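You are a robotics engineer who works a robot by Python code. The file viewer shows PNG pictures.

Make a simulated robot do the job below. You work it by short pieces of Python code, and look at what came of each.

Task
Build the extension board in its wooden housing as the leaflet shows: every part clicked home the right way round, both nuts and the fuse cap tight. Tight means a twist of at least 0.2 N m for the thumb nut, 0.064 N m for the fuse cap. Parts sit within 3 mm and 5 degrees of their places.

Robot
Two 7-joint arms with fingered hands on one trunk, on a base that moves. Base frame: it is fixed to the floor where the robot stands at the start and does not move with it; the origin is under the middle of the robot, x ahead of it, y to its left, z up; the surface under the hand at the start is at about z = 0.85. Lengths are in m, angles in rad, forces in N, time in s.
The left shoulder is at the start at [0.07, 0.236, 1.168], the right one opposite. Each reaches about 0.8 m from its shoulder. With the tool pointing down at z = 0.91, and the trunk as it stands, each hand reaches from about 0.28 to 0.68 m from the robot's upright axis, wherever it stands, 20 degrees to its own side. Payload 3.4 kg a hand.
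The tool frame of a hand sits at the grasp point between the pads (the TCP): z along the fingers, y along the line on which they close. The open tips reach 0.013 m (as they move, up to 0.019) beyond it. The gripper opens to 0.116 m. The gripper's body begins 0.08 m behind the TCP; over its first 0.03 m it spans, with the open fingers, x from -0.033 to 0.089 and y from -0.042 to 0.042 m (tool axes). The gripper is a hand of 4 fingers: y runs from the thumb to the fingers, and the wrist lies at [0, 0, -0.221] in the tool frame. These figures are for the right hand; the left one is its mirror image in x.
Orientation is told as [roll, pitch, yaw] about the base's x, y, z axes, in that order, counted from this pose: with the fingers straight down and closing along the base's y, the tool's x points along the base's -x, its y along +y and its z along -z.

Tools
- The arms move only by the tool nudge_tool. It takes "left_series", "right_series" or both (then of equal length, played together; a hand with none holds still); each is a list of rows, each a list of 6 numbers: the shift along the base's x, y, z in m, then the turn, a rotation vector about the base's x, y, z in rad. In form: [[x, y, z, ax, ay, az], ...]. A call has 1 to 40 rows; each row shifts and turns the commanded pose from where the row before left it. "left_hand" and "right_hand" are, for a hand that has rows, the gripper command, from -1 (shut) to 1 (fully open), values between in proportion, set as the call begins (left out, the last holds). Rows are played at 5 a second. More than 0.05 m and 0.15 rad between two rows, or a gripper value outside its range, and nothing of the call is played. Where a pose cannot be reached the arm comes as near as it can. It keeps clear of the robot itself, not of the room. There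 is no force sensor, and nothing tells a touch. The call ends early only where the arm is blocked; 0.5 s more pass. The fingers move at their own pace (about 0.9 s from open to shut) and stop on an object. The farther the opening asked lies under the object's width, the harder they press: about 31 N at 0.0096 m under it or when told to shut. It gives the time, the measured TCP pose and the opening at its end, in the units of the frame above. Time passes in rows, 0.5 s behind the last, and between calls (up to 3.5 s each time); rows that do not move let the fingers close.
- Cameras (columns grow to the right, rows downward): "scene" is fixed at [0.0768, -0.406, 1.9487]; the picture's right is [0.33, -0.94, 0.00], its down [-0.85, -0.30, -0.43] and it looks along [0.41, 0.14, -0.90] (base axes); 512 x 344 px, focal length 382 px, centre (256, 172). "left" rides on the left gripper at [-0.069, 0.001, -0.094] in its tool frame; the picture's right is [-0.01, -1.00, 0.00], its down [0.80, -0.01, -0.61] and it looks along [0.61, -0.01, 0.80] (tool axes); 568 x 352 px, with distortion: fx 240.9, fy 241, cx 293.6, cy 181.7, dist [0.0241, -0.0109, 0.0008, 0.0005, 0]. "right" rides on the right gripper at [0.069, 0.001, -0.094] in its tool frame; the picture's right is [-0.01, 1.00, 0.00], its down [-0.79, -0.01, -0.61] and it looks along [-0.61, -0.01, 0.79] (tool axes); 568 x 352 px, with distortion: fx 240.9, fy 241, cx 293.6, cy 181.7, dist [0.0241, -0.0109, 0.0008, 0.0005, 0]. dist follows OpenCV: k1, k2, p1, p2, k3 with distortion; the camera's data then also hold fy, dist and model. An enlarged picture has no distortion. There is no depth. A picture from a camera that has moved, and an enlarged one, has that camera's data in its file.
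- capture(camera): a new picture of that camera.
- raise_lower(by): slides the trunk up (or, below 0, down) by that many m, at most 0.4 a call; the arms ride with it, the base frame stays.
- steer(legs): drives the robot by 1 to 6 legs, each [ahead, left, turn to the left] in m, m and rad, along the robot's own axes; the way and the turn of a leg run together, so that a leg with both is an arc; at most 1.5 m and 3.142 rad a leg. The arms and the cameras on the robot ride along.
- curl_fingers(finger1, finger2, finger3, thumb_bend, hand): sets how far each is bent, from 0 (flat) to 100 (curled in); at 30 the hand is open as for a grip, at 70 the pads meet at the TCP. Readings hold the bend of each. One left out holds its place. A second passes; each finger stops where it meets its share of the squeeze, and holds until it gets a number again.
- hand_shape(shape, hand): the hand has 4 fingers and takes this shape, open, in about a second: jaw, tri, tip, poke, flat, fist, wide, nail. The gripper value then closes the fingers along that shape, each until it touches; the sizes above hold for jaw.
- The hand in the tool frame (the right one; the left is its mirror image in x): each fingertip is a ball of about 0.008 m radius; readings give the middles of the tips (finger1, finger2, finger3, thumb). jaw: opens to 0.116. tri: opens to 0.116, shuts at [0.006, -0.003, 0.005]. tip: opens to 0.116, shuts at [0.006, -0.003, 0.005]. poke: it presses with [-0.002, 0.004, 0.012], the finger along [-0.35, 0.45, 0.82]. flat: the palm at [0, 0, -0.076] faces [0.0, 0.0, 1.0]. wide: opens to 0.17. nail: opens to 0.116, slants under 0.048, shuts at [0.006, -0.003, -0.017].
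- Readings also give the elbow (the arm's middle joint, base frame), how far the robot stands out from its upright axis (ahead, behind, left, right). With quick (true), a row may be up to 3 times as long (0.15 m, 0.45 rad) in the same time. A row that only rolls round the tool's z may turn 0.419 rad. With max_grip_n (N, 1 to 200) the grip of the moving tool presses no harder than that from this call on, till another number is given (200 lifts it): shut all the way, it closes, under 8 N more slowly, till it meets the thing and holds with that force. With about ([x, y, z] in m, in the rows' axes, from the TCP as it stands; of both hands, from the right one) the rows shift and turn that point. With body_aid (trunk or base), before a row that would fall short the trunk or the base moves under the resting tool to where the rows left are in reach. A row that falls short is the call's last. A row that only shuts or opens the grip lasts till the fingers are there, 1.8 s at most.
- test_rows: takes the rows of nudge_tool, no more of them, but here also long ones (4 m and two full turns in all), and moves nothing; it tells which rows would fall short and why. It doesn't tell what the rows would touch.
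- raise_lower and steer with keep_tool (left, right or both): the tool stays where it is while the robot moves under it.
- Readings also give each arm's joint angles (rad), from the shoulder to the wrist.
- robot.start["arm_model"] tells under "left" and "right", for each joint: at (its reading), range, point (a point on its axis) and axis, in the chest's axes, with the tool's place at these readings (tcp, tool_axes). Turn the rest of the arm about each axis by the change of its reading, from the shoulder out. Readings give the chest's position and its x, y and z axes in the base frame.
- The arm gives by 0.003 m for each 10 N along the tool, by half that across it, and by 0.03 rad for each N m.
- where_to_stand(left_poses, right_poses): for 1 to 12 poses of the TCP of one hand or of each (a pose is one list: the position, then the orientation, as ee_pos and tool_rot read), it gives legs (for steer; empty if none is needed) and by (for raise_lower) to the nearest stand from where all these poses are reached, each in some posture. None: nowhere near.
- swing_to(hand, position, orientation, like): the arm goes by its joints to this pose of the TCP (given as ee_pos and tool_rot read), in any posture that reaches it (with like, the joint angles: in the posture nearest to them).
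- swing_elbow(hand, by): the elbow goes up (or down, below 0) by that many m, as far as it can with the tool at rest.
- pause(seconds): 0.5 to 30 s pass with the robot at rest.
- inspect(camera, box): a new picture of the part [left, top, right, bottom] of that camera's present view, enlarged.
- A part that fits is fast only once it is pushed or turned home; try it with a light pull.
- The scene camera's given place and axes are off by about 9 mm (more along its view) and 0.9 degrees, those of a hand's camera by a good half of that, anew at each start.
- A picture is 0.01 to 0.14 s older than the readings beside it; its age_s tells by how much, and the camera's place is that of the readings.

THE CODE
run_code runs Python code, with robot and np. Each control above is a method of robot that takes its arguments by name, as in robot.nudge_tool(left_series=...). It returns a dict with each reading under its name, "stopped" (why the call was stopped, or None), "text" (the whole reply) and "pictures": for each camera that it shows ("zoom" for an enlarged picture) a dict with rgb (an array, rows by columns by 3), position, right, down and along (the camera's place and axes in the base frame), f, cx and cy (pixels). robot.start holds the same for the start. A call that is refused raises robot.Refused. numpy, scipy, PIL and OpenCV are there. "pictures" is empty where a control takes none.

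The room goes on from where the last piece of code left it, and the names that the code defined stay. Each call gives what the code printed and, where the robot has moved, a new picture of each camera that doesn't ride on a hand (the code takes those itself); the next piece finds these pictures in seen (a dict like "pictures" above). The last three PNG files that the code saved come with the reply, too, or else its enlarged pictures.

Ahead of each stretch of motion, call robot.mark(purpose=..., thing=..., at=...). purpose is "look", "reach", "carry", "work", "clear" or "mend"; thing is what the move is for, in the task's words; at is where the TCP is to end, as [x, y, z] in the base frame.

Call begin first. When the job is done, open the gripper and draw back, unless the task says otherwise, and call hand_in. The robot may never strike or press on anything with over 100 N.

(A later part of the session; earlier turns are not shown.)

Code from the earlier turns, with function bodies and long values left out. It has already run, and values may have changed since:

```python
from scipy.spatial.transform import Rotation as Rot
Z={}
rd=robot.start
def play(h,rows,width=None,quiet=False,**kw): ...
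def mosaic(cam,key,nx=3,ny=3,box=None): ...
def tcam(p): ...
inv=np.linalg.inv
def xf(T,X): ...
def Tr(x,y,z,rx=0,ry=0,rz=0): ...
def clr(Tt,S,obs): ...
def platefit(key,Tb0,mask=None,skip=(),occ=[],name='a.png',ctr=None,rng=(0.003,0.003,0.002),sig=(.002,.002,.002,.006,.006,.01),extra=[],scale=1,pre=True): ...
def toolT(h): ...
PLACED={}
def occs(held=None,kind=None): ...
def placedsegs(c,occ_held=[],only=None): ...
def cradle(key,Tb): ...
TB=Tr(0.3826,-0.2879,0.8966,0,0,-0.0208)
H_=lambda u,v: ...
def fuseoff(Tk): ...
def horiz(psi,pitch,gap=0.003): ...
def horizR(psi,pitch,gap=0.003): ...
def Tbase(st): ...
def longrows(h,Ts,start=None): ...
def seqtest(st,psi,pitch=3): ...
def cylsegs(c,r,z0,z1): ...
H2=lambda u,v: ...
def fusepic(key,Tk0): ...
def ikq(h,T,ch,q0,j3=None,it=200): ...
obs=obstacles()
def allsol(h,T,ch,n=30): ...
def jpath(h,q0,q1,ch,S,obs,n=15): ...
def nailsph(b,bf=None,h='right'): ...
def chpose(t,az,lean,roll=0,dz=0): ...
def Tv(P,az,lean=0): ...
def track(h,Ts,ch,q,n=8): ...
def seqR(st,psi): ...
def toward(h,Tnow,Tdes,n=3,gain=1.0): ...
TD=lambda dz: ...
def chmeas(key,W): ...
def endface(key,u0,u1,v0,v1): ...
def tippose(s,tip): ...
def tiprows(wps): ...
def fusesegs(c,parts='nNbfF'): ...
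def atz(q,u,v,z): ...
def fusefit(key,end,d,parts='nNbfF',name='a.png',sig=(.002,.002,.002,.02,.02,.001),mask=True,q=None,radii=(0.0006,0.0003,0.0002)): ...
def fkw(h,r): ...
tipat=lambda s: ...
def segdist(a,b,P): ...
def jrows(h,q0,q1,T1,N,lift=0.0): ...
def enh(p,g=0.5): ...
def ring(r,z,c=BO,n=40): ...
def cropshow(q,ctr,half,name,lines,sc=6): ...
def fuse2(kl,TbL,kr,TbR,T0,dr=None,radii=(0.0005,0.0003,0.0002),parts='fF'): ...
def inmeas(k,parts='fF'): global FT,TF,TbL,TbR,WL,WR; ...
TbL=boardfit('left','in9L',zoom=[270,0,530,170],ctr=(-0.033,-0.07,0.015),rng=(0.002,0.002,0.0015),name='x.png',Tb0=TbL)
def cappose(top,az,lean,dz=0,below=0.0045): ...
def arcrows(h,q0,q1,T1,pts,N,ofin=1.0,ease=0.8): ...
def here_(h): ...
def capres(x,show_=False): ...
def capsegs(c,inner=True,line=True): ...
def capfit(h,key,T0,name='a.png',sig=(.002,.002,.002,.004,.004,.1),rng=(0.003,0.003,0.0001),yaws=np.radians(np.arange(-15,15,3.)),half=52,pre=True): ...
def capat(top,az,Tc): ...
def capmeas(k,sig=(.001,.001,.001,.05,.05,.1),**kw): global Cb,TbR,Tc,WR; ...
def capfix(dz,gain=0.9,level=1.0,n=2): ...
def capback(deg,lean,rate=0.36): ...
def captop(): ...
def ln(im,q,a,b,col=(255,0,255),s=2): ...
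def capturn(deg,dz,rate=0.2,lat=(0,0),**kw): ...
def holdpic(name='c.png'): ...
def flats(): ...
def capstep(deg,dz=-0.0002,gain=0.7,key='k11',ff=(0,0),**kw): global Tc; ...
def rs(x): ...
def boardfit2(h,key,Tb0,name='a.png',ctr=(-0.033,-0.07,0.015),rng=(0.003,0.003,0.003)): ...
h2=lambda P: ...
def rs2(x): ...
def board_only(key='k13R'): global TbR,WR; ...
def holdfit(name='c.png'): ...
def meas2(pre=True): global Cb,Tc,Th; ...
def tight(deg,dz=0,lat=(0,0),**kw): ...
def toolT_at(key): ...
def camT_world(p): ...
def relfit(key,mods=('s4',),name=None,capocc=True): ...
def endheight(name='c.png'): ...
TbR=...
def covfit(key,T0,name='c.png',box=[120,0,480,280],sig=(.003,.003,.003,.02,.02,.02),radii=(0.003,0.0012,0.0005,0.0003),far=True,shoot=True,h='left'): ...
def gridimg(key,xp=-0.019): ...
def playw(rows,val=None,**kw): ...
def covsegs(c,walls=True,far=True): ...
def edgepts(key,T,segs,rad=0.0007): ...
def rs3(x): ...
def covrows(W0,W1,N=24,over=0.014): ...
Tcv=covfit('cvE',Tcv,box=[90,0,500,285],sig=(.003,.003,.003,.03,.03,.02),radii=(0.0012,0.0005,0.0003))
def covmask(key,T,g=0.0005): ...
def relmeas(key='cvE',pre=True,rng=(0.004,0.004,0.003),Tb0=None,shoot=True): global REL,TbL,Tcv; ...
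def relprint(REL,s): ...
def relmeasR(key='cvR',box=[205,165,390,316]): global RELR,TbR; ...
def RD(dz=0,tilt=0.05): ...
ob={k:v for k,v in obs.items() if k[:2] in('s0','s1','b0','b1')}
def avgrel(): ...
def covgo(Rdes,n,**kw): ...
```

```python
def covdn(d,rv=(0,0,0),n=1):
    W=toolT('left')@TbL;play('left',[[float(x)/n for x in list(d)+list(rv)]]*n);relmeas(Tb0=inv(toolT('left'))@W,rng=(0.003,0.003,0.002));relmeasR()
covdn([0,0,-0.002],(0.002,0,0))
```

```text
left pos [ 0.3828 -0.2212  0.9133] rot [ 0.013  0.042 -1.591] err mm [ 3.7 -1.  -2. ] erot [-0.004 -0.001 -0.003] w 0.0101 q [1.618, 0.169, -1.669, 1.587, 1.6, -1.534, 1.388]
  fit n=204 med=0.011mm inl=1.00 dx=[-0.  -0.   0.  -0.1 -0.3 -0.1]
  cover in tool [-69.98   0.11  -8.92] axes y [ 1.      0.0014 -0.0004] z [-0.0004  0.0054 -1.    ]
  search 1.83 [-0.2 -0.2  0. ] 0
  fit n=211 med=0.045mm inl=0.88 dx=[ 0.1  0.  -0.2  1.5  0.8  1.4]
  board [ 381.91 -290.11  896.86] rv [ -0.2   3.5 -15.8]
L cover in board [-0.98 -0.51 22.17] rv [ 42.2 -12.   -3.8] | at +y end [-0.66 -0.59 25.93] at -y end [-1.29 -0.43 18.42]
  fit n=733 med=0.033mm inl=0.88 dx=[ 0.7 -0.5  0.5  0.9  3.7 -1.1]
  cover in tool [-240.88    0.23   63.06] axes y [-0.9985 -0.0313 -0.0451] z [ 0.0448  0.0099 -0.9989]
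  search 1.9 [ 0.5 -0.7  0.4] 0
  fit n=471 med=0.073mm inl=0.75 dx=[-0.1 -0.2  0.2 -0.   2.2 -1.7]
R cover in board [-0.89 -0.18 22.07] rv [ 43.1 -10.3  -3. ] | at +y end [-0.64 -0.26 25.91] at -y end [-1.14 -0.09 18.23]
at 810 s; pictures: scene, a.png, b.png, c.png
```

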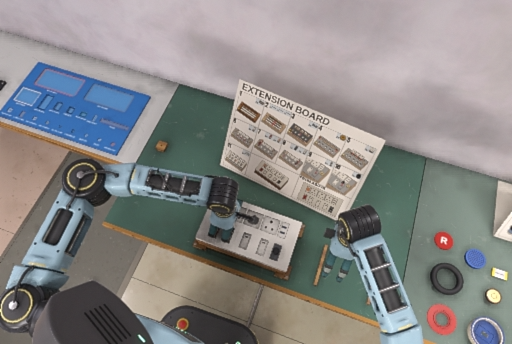

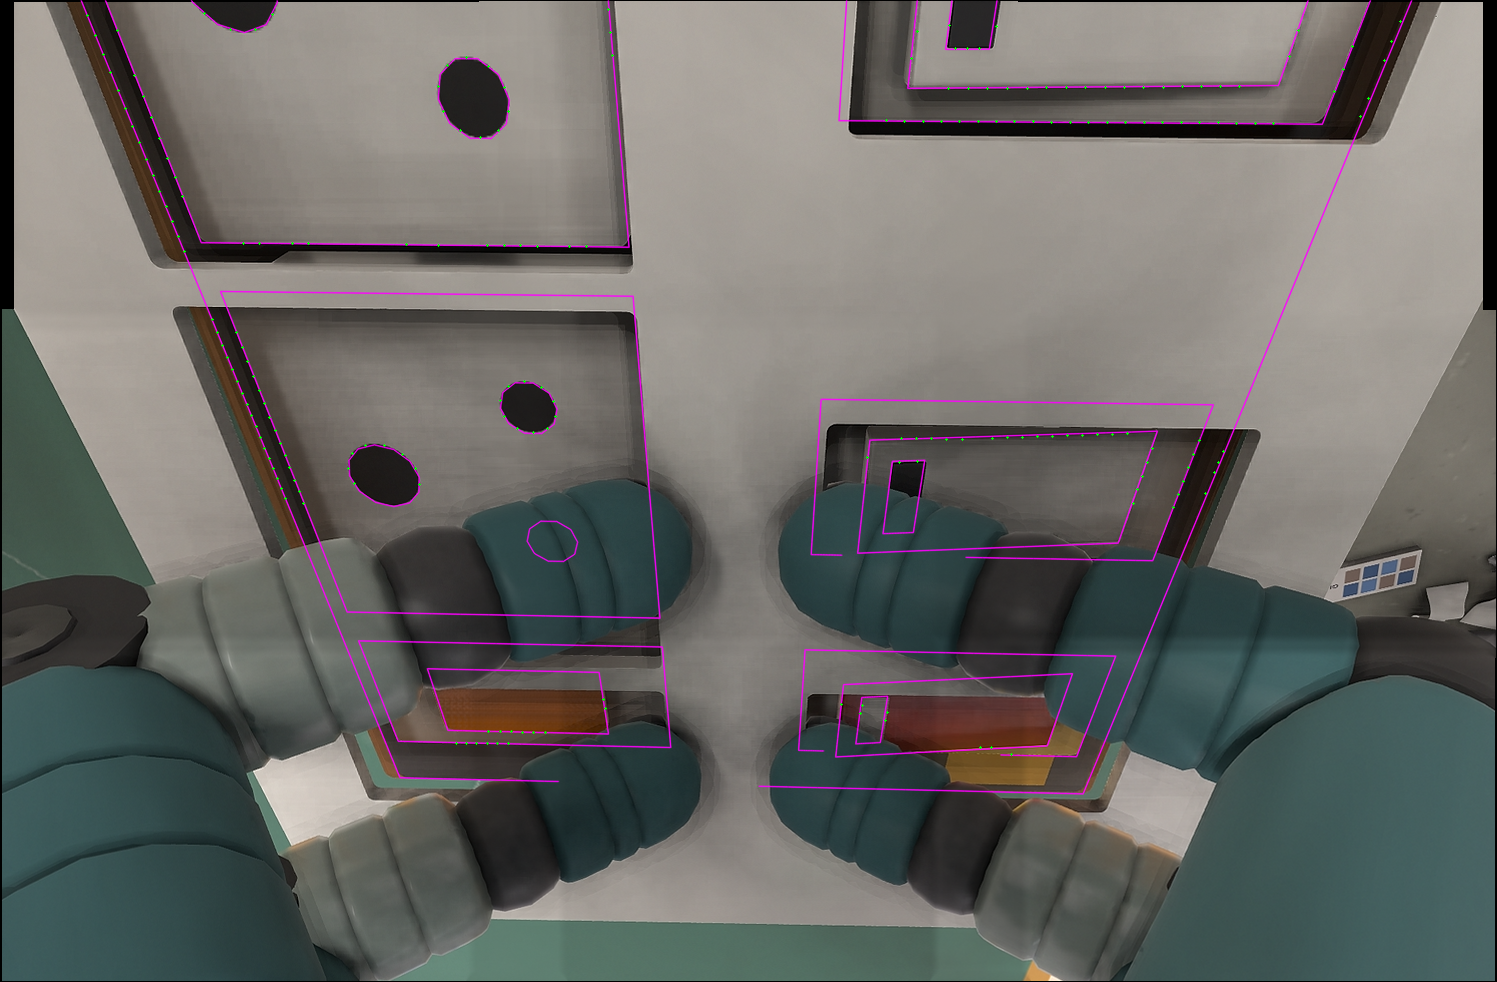

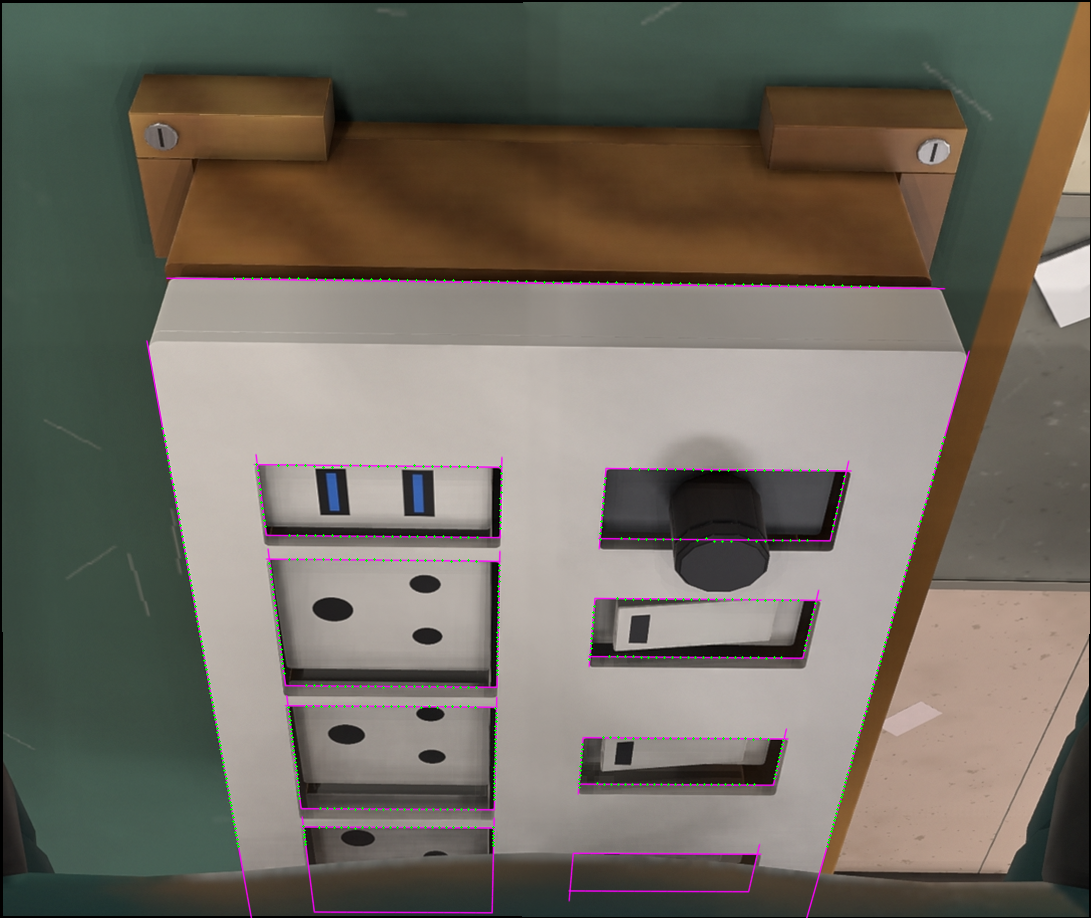

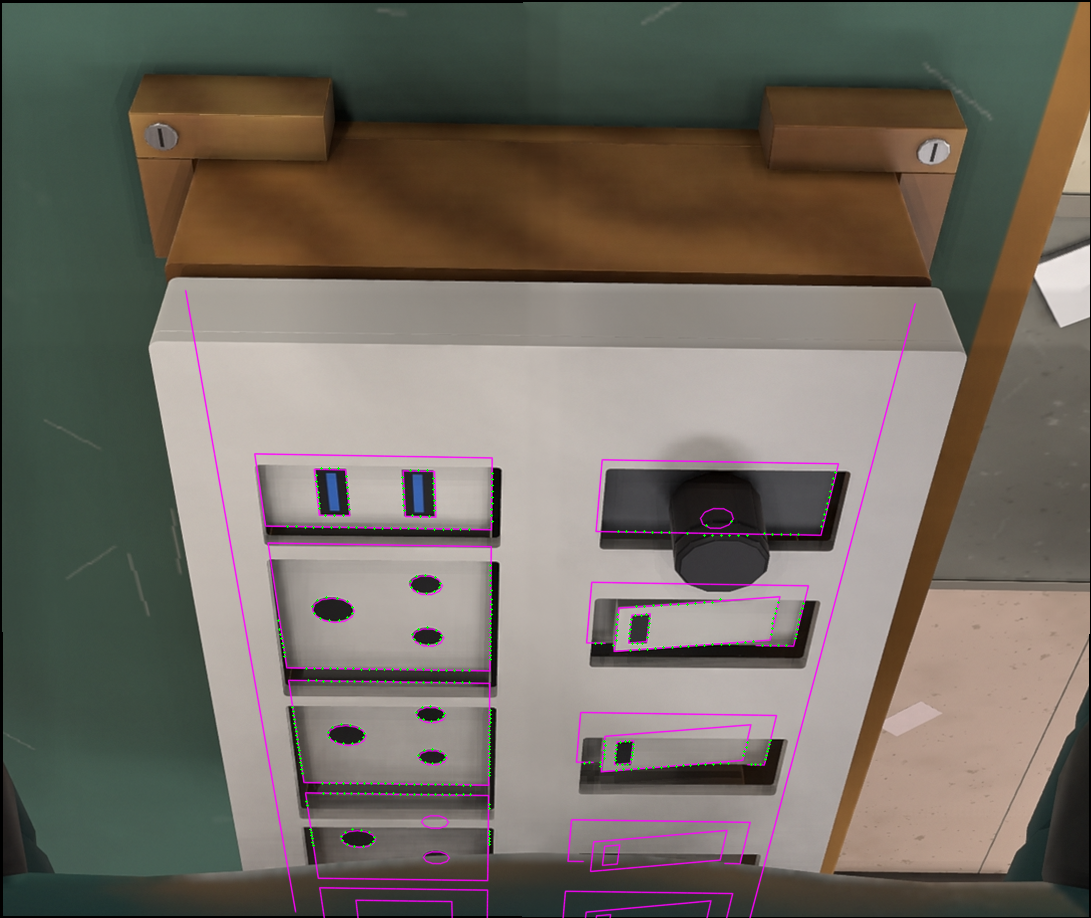

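```python
covdn([0.0010,0,0],(0,0,0.003))
```

```text
left pos [ 0.3817 -0.2205  0.9128] rot [ 0.012  0.048 -1.585] err mm [ 1.6 -0.3 -2.5] erot [ 0.002 -0.     0.   ] w 0.0101 q [1.618, 0.162, -1.669, 1.576, 1.6, -1.541, 1.389]
  fit n=200 med=0.011mm inl=0.99 dx=[-0.   0.   0.  -0.6 -1.2 -0.2]
  cover in tool [-69.98   0.1   -8.95] axes y [1.     0.0015 0.0002] z [ 0.0002  0.0042 -1.    ]
  search 1.85 [0.6 0.2 0. ] 0
  fit n=200 med=0.042mm inl=0.92 dx=[ 0.2 -0.2  0.1 -0.2 -0.1 -1.3]
  board [ 382.62 -290.08  896.92] rv [ -0.5   3.4 -17.1]
L cover in board [ 0.32 -0.35 21.39] rv [ 49.5 -11.6   3. ] | at +y end [ 0.02 -0.46 25.79] at -y end [ 0.61 -0.24 16.99]
  fit n=715 med=0.034mm inl=0.87 dx=[ 0.8 -0.4  0.5  0.7  3.8 -1.6]
  cover in tool [-241.11   -1.16   63.86] axes y [-0.9983 -0.0249 -0.0521] z [ 0.0519  0.0095 -0.9986]
  search 1.89 [ 0.9  0.5 -0.4] 0
  fit n=430 med=0.070mm inl=0.79 dx=[-0.3 -1.3  1.  -0.4  3.  -1. ]
R cover in board [ 0.33 -0.03 21.28] rv [ 50.5 -10.8   2.6] | at +y end [ 0.08 -0.15 25.77] at -y end [ 0.59  0.08 16.78]
at 811 s; pictures: scene, a.png, b.png, c.png
```

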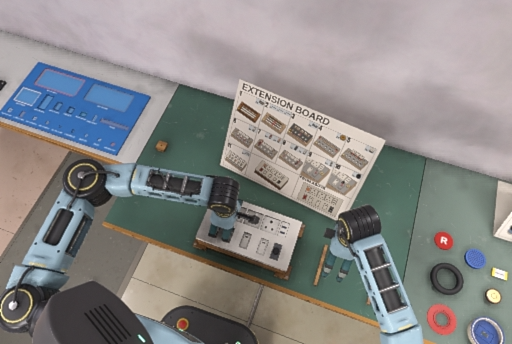

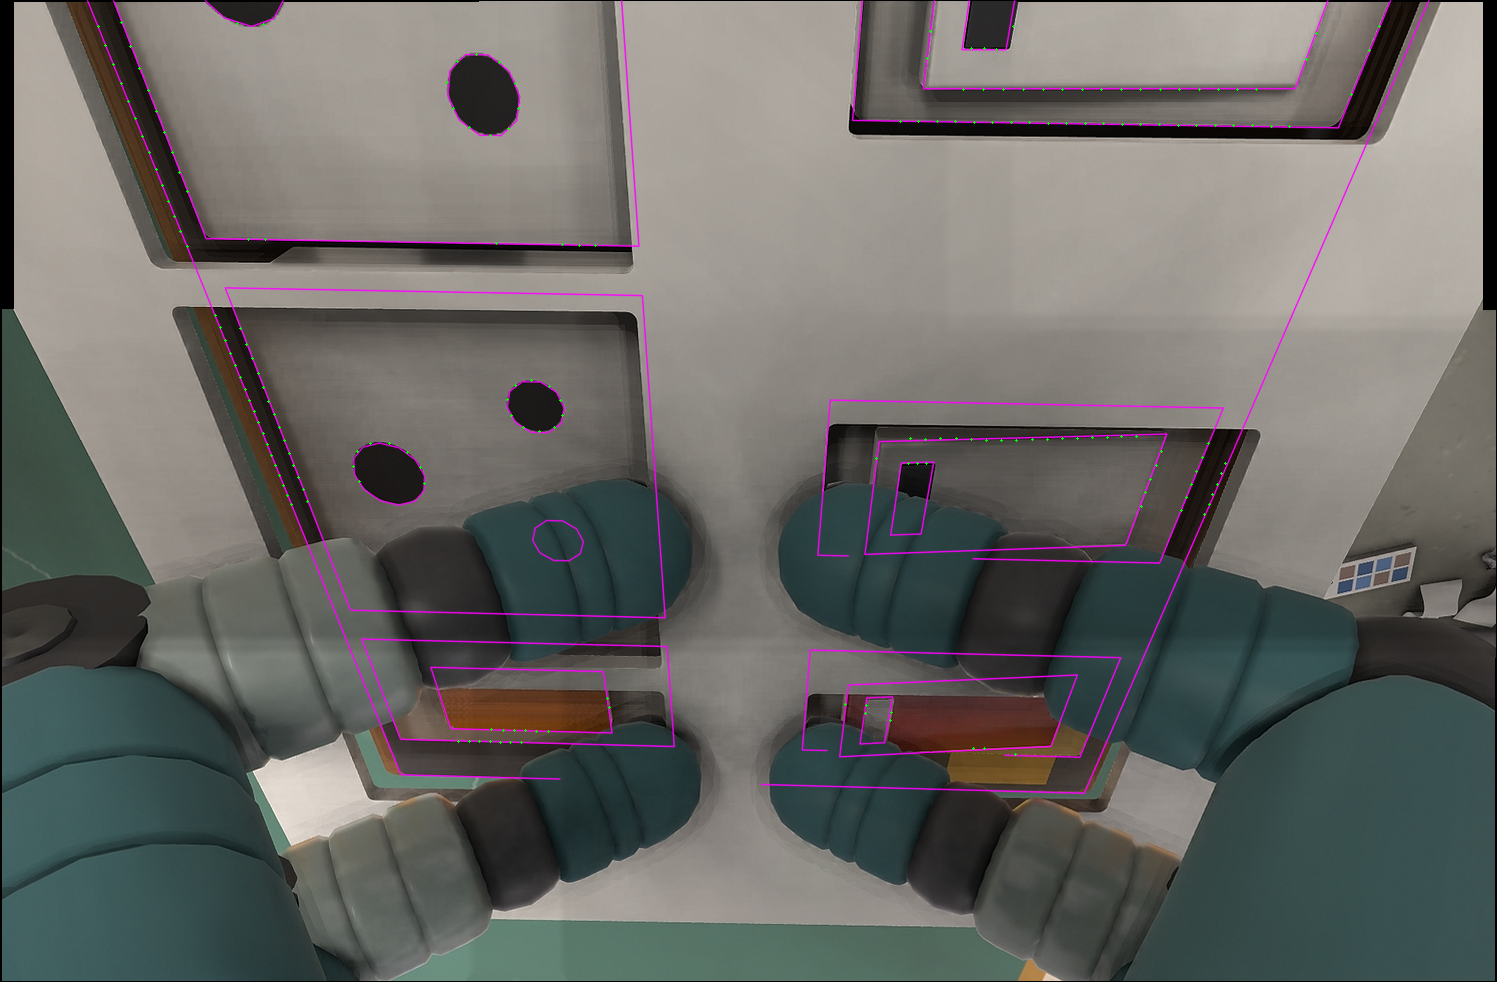

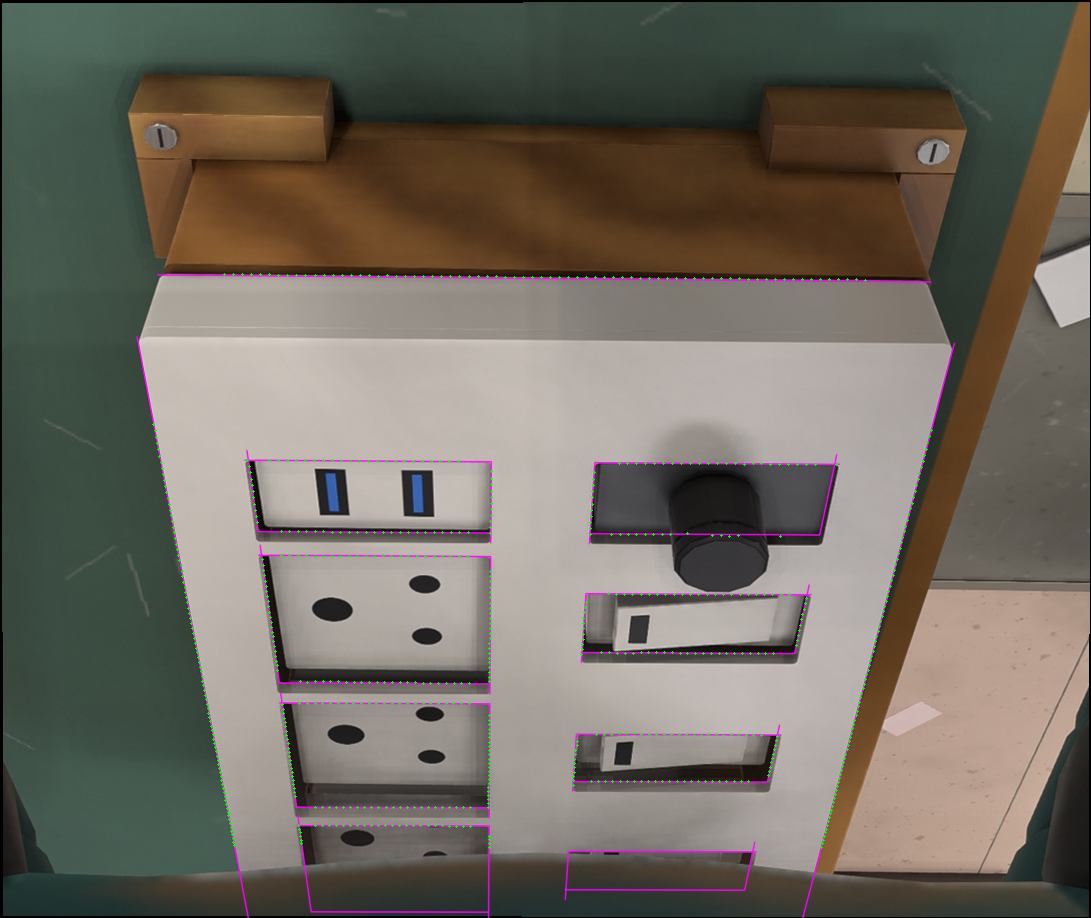

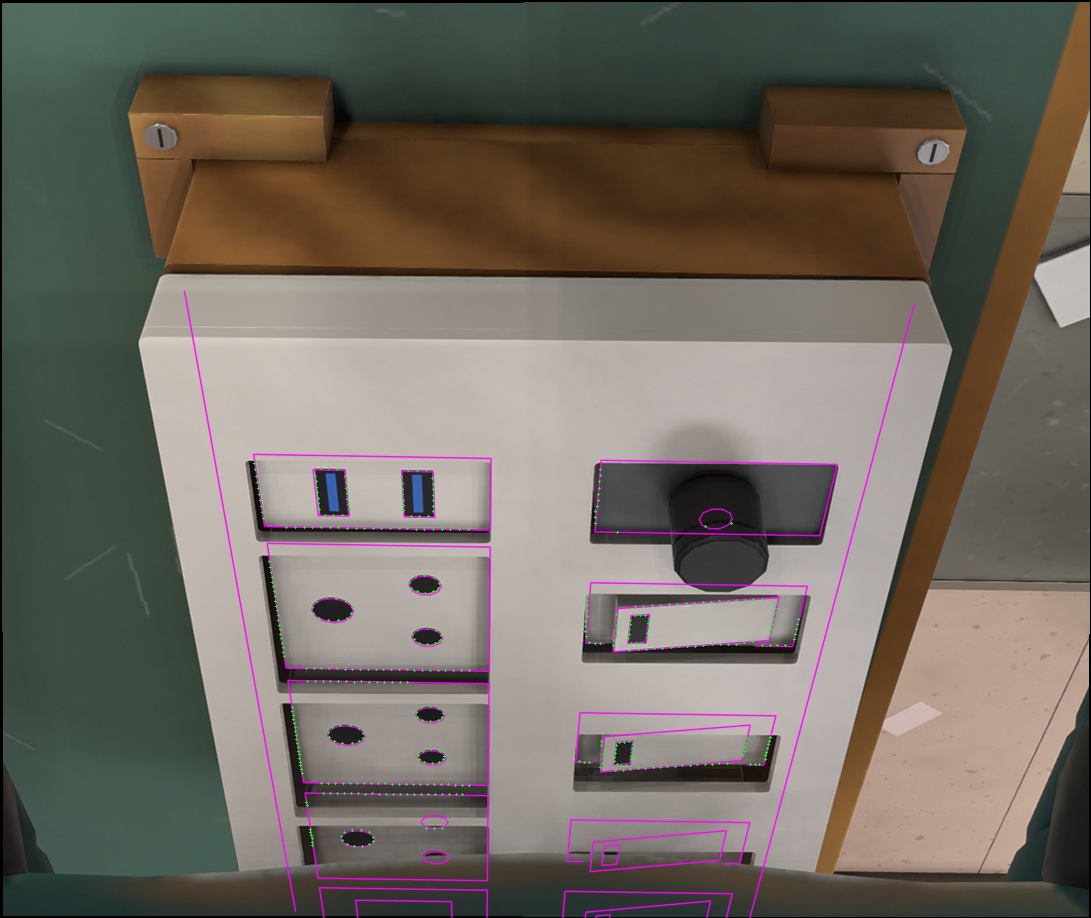

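```python
covdn([0.0002,0,-0.0011])
for b in(0.0125,0.016,0.017,0.019): print(b,clr(TB@avgrel()@inv(Tcv),nailsph(b,h='left'),ob))
print(rd['left_bend'])
```

```text
left pos [ 0.3821 -0.2208  0.9123] rot [ 0.012  0.048 -1.586] err mm [ 1.8 -0.6 -1.9] erot [ 0.002 -0.    -0.001] w 0.0101 q [1.618, 0.162, -1.67, 1.576, 1.6, -1.539, 1.388]
  fit n=198 med=0.010mm inl=0.99 dx=[-0.  -0.   0.  -0.4  0.4 -0.7]
  cover in tool [-69.98   0.06  -8.97] axes y [1.     0.0022 0.0006] z [ 0.0006  0.0046 -1.    ]
  search 1.87 [ 0.2 -0.2  0. ] 0
  fit n=189 med=0.045mm inl=0.95 dx=[-0.1 -0.  -0.1  0.   1.   0.1]
  board [ 382.73 -290.29  896.8 ] rv [ -0.4   4.3 -17. ]
L cover in board [ 0.57 -0.44 21.1 ] rv [ 48.3 -12.7   1.3] | at +y end [ 0.43 -0.55 25.4 ] at -y end [ 0.71 -0.34 16.8 ]
  fit n=715 med=0.033mm inl=0.89 dx=[ 0.7 -0.6  0.5  0.   4.1 -1.6]
  cover in tool [-240.84   -1.33   64.07] axes y [-0.9984 -0.0267 -0.0504] z [ 0.0501  0.0103 -0.9987]
  search 1.88 [ 0.5 -0.7  0.4] 0
  fit n=419 med=0.083mm inl=0.81 dx=[ 0.  -0.4  0.3 -0.5  3.2 -1.2]
R cover in board [ 0.59 -0.02 20.99] rv [ 48.9 -11.8   1.1] | at +y end [ 0.47 -0.12 25.34] at -y end [ 0.71  0.09 16.65]
0.0125 {'b1': 4.4, 's1': 4.1, 's1_top': 4.8, 'b0': 6.2, 'b0_top': 7.2, 's0': 5.9, 's0_top': 6.0}
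0.016 {'b1': 4.4, 's1': 4.0, 's1_top': 2.2, 'b0': 6.3, 'b0_top': 5.2, 's0': 5.8, 's0_top': 3.0}
0.017 {'b1': 4.4, 's1': 3.9, 's1_top': 1.2, 'b0': 6.3, 'b0_top': 4.9, 's0': 5.8, 's0_top': 2.3}
0.019 {'b1': 4.5, 's1': 3.9, 's1_top': -0.1, 'b0': 6.3, 'b0_top': 4.8, 's0': 5.8, 's0_top': 1.8}
[72.0, 72.0, 73.0, 48.0]
at 811 s; pictures: scene, a.png, b.png, c.png
```

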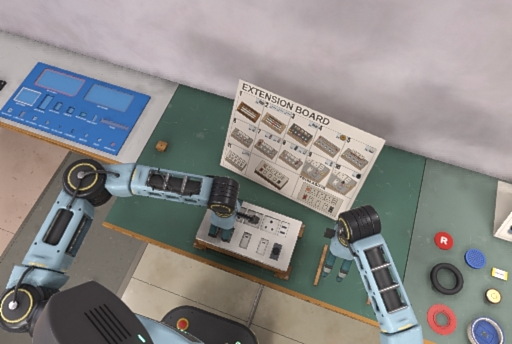

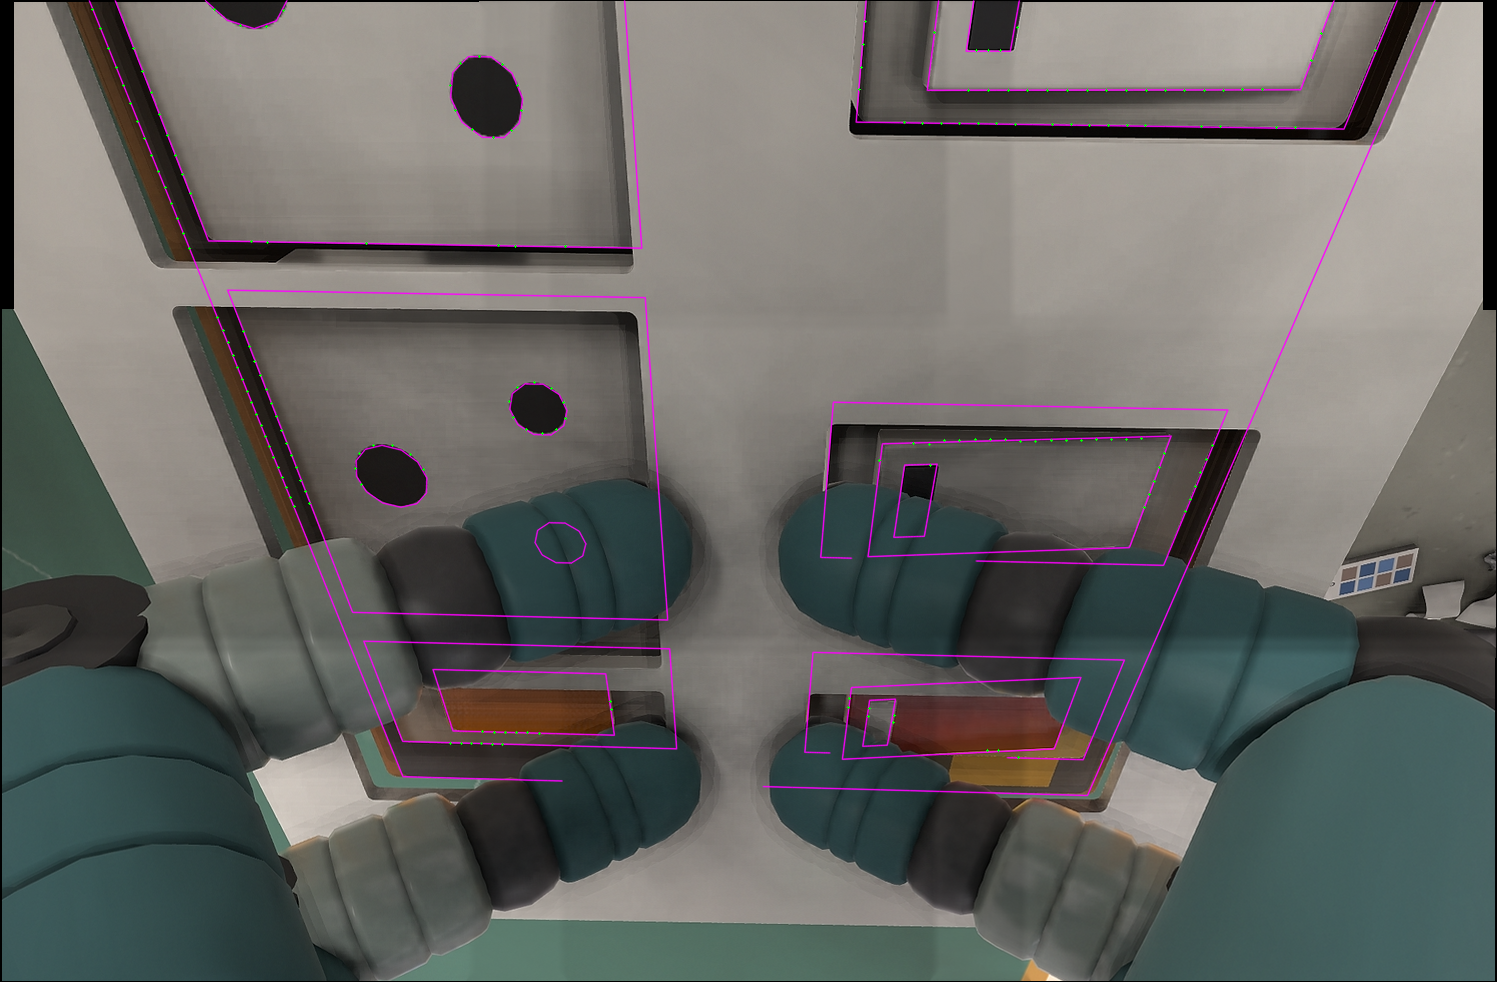

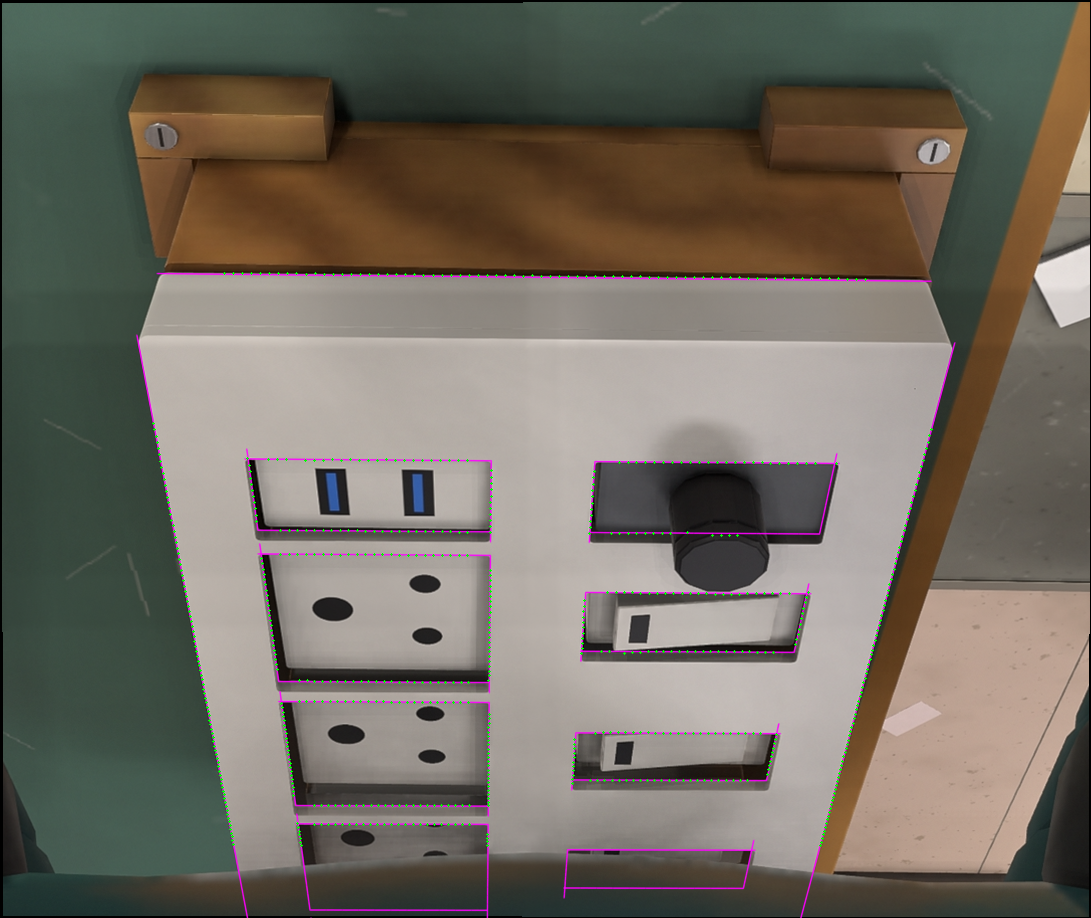

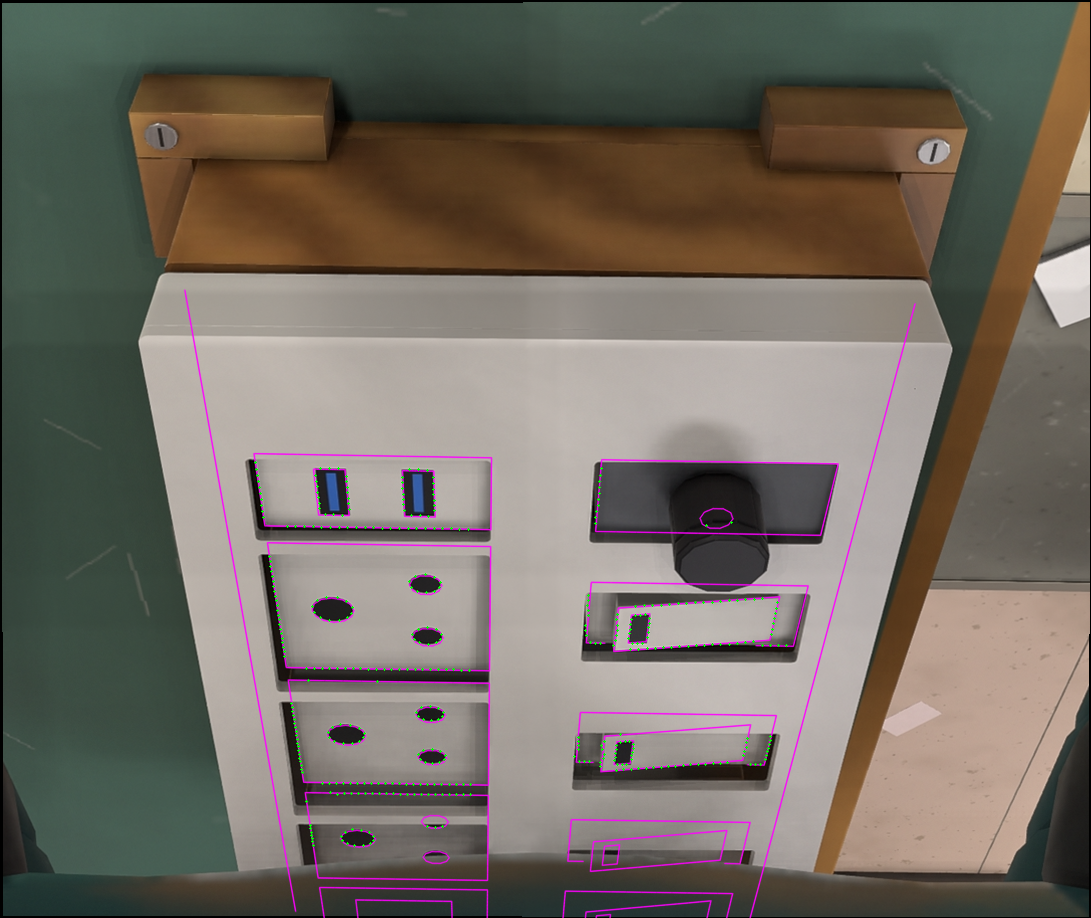

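```python
covdn([-0.0007,0,-0.0002])
```

```text
left pos [ 0.3838 -0.2216  0.9104] rot [ 0.012  0.045 -1.587] err mm [ 4.2 -1.4 -3.6] erot [-0.001 -0.    -0.002] w 0.0101 q [1.616, 0.161, -1.67, 1.574, 1.599, -1.539, 1.389]
  fit n=193 med=0.009mm inl=1.00 dx=[ 0.   0.   0.  -0.4  0.9 -0. ]
  cover in tool [-69.98   0.07  -9.  ] axes y [1.     0.0022 0.001 ] z [ 0.001   0.0056 -1.    ]
  search 1.9 [-0.2 -0.2  0. ] 0
  fit n=182 med=0.047mm inl=0.93 dx=[ 0.1  0.2  0.1 -1.7 -0.9 -0.2]
  board [ 382.65 -290.34  896.91] rv [ -2.1   3.4 -17.2]
L cover in board [ 0.6  -0.88 20.65] rv [ 47.9 -10.5   0.6] | at +y end [ 0.52 -0.98 24.91] at -y end [ 0.68 -0.78 16.39]
  fit n=692 med=0.036mm inl=0.98 dx=[ 0.6 -0.7  0.4  0.5  2.8 -1.2]
  cover in tool [-240.33   -1.25   64.66] axes y [-0.9984 -0.0271 -0.0504] z [ 0.0502  0.0093 -0.9987]
  search 1.89 [ 0.5 -1.1  0.4] 0
  fit n=419 med=0.084mm inl=0.78 dx=[-0.  -0.2  0.1  1.2  3.3 -0.8]
R cover in board [ 0.59 -0.32 20.44] rv [ 47.3 -10.9   0.3] | at +y end [ 0.54 -0.42 24.64] at -y end [ 0.64 -0.22 16.23]
at 811 s; pictures: scene, a.png, b.png, c.png
```

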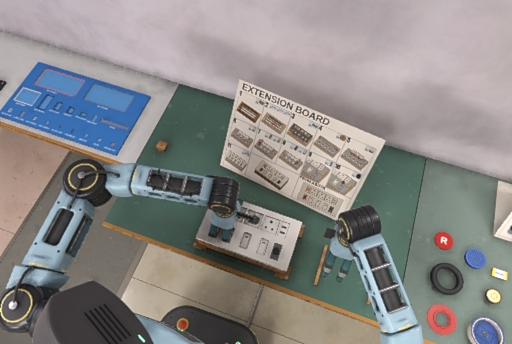

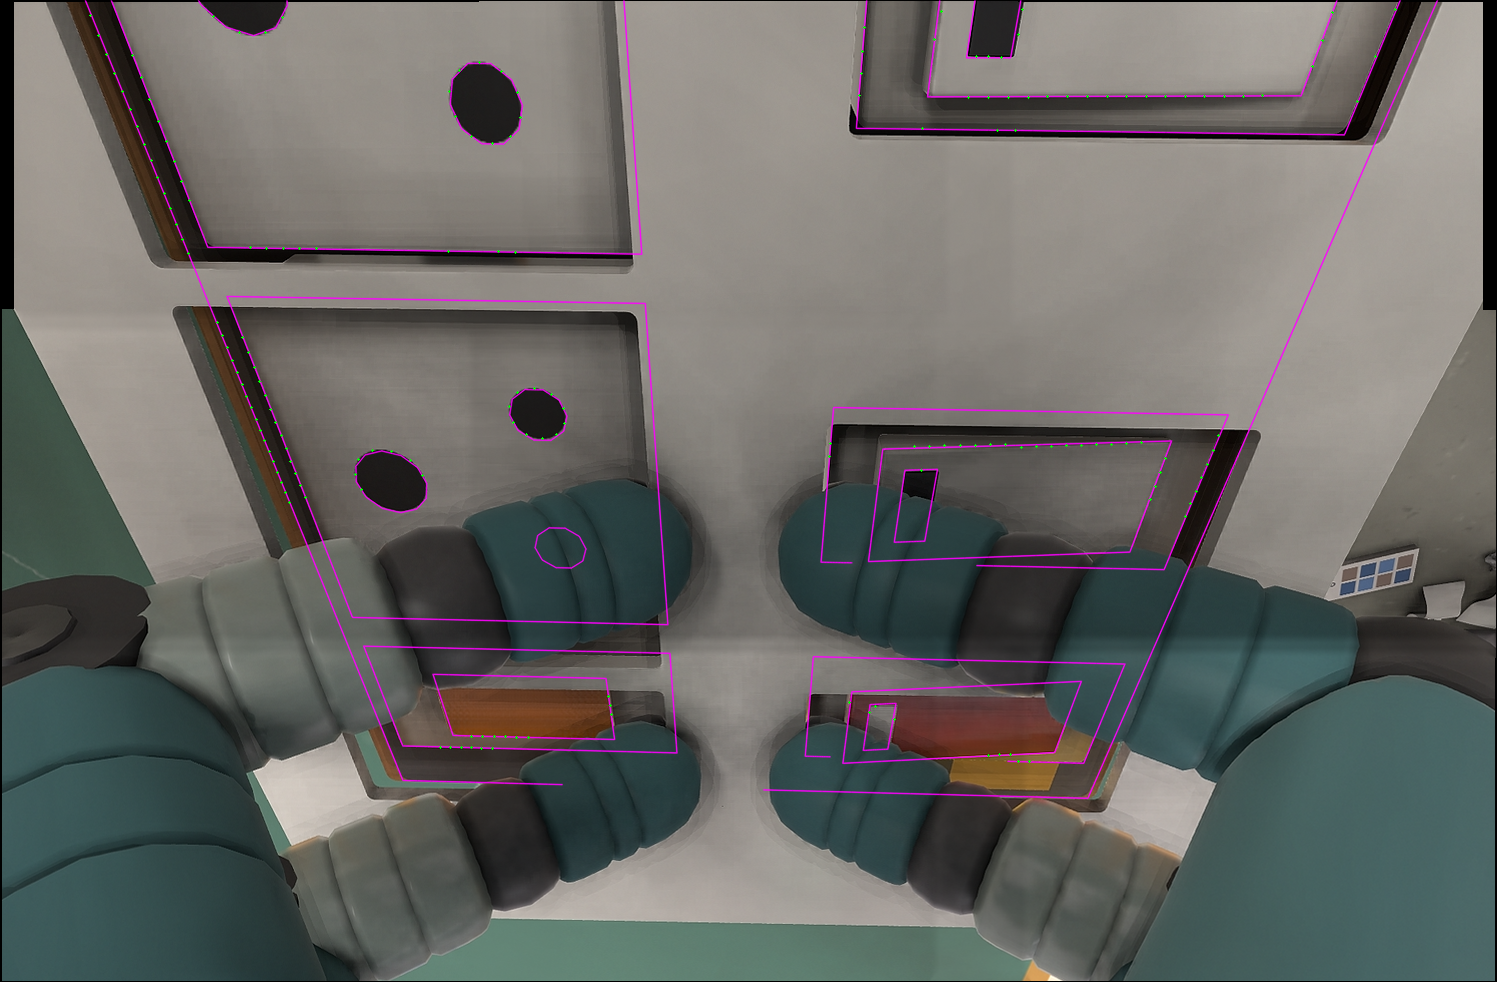

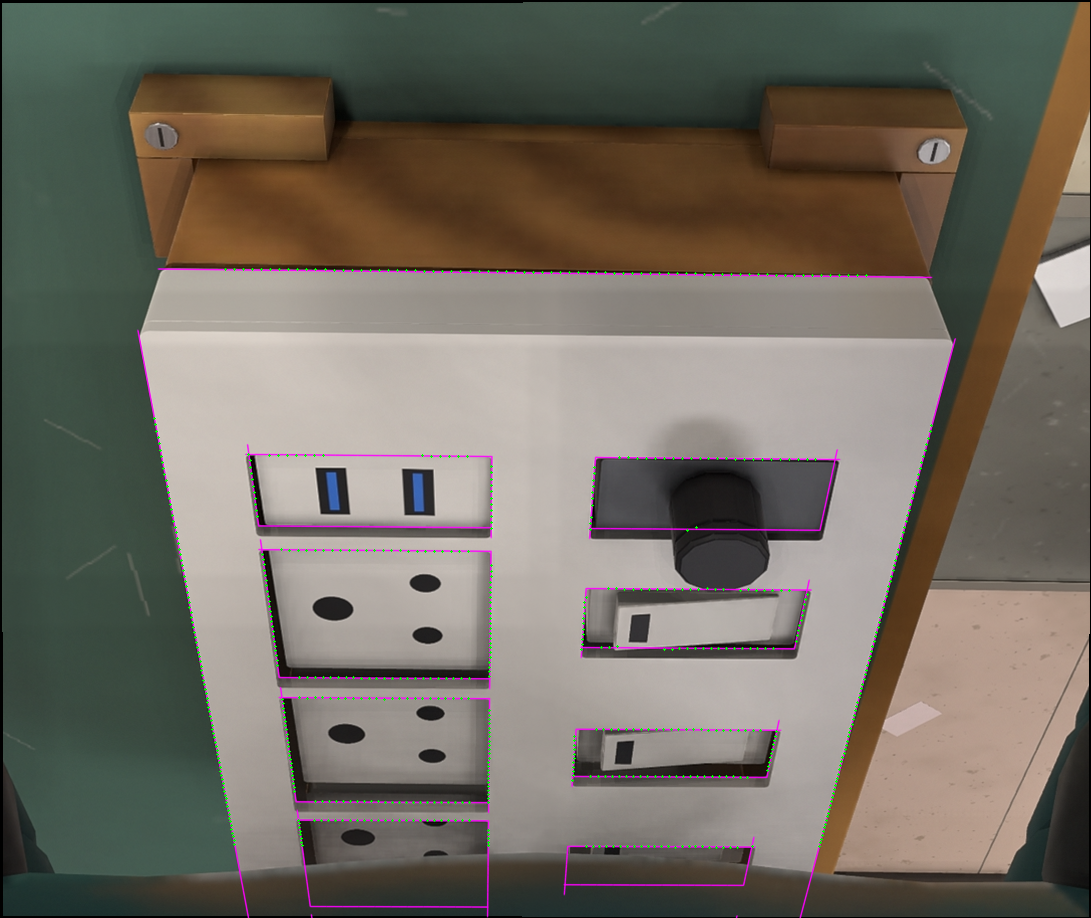

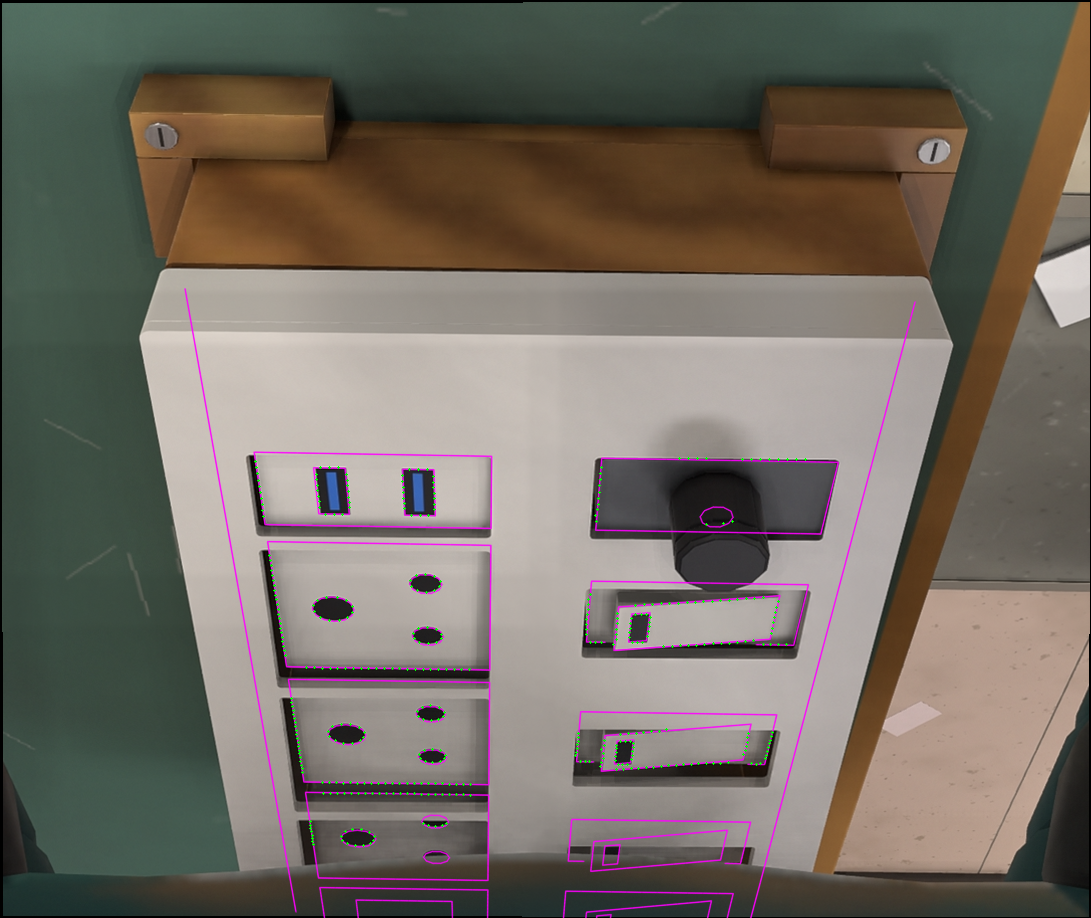

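```python
covdn([-0.0007,0.0002,0])
for b in(0.0125,0.016,0.017,0.019): print(b,clr(TB@avgrel()@inv(Tcv),nailsph(b,h='left'),ob))
```

```text
left pos [ 0.3827 -0.2221  0.9112] rot [ 0.012  0.045 -1.587] err mm [ 3.8 -2.1 -2.8] erot [-0.001 -0.    -0.002] w 0.0101 q [1.616, 0.162, -1.67, 1.58, 1.599, -1.539, 1.393]
  fit n=196 med=0.010mm inl=0.99 dx=[ 0.   0.  -0.   0.6 -1.4  0.7]
  cover in tool [-69.98   0.11  -8.95] axes y [1.     0.0015 0.0004] z [ 0.0004  0.0042 -1.    ]
  search 1.84 [ 0.2 -0.2 -0.8] 0
  fit n=187 med=0.043mm inl=0.93 dx=[-0.1  0.1  0.2  1.   0.8 -0.7]
  board [ 382.73 -290.38  896.29] rv [ -1.2   4.2 -17.9]
L cover in board [-0.46 -0.83 20.69] rv [ 47.1 -12.    2.1] | at +y end [-0.68 -0.93 24.87] at -y end [-0.25 -0.74 16.5 ]
  fit n=718 med=0.039mm inl=0.95 dx=[ 0.6 -0.8  0.5  1.2  3.3 -1.4]
  cover in tool [-240.31   -0.17   64.51] axes y [-0.9984 -0.0257 -0.0502] z [ 0.05    0.0103 -0.9987]
  search 1.91 [ 0.5 -0.7  0.4] 0
  fit n=449 med=0.084mm inl=0.76 dx=[-0.1 -0.6  0.2  1.3  2.2 -1. ]
R cover in board [-0.41 -0.36 20.51] rv [ 47.  -10.8   1.9] | at +y end [-0.61 -0.46 24.69] at -y end [-0.22 -0.26 16.33]
0.0125 {'b1': 4.0, 's1': 3.5, 's1_top': 4.0, 'b0': 5.8, 'b0_top': 7.7, 's0': 5.3, 's0_top': 4.8}
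0.016 {'b1': 3.9, 's1': 3.5, 's1_top': 1.0, 'b0': 5.7, 'b0_top': 5.2, 's0': 5.3, 's0_top': 1.8}
0.017 {'b1': 3.9, 's1': 3.4, 's1_top': 0.0, 'b0': 5.7, 'b0_top': 4.7, 's0': 5.2, 's0_top': 1.3}
0.019 {'b1': 3.9, 's1': 3.4, 's1_top': -0.6, 'b0': 5.7, 'b0_top': 4.2, 's0': 5.2, 's0_top': 1.2}
at 812 s; pictures: scene, a.png, b.png, c.png
```

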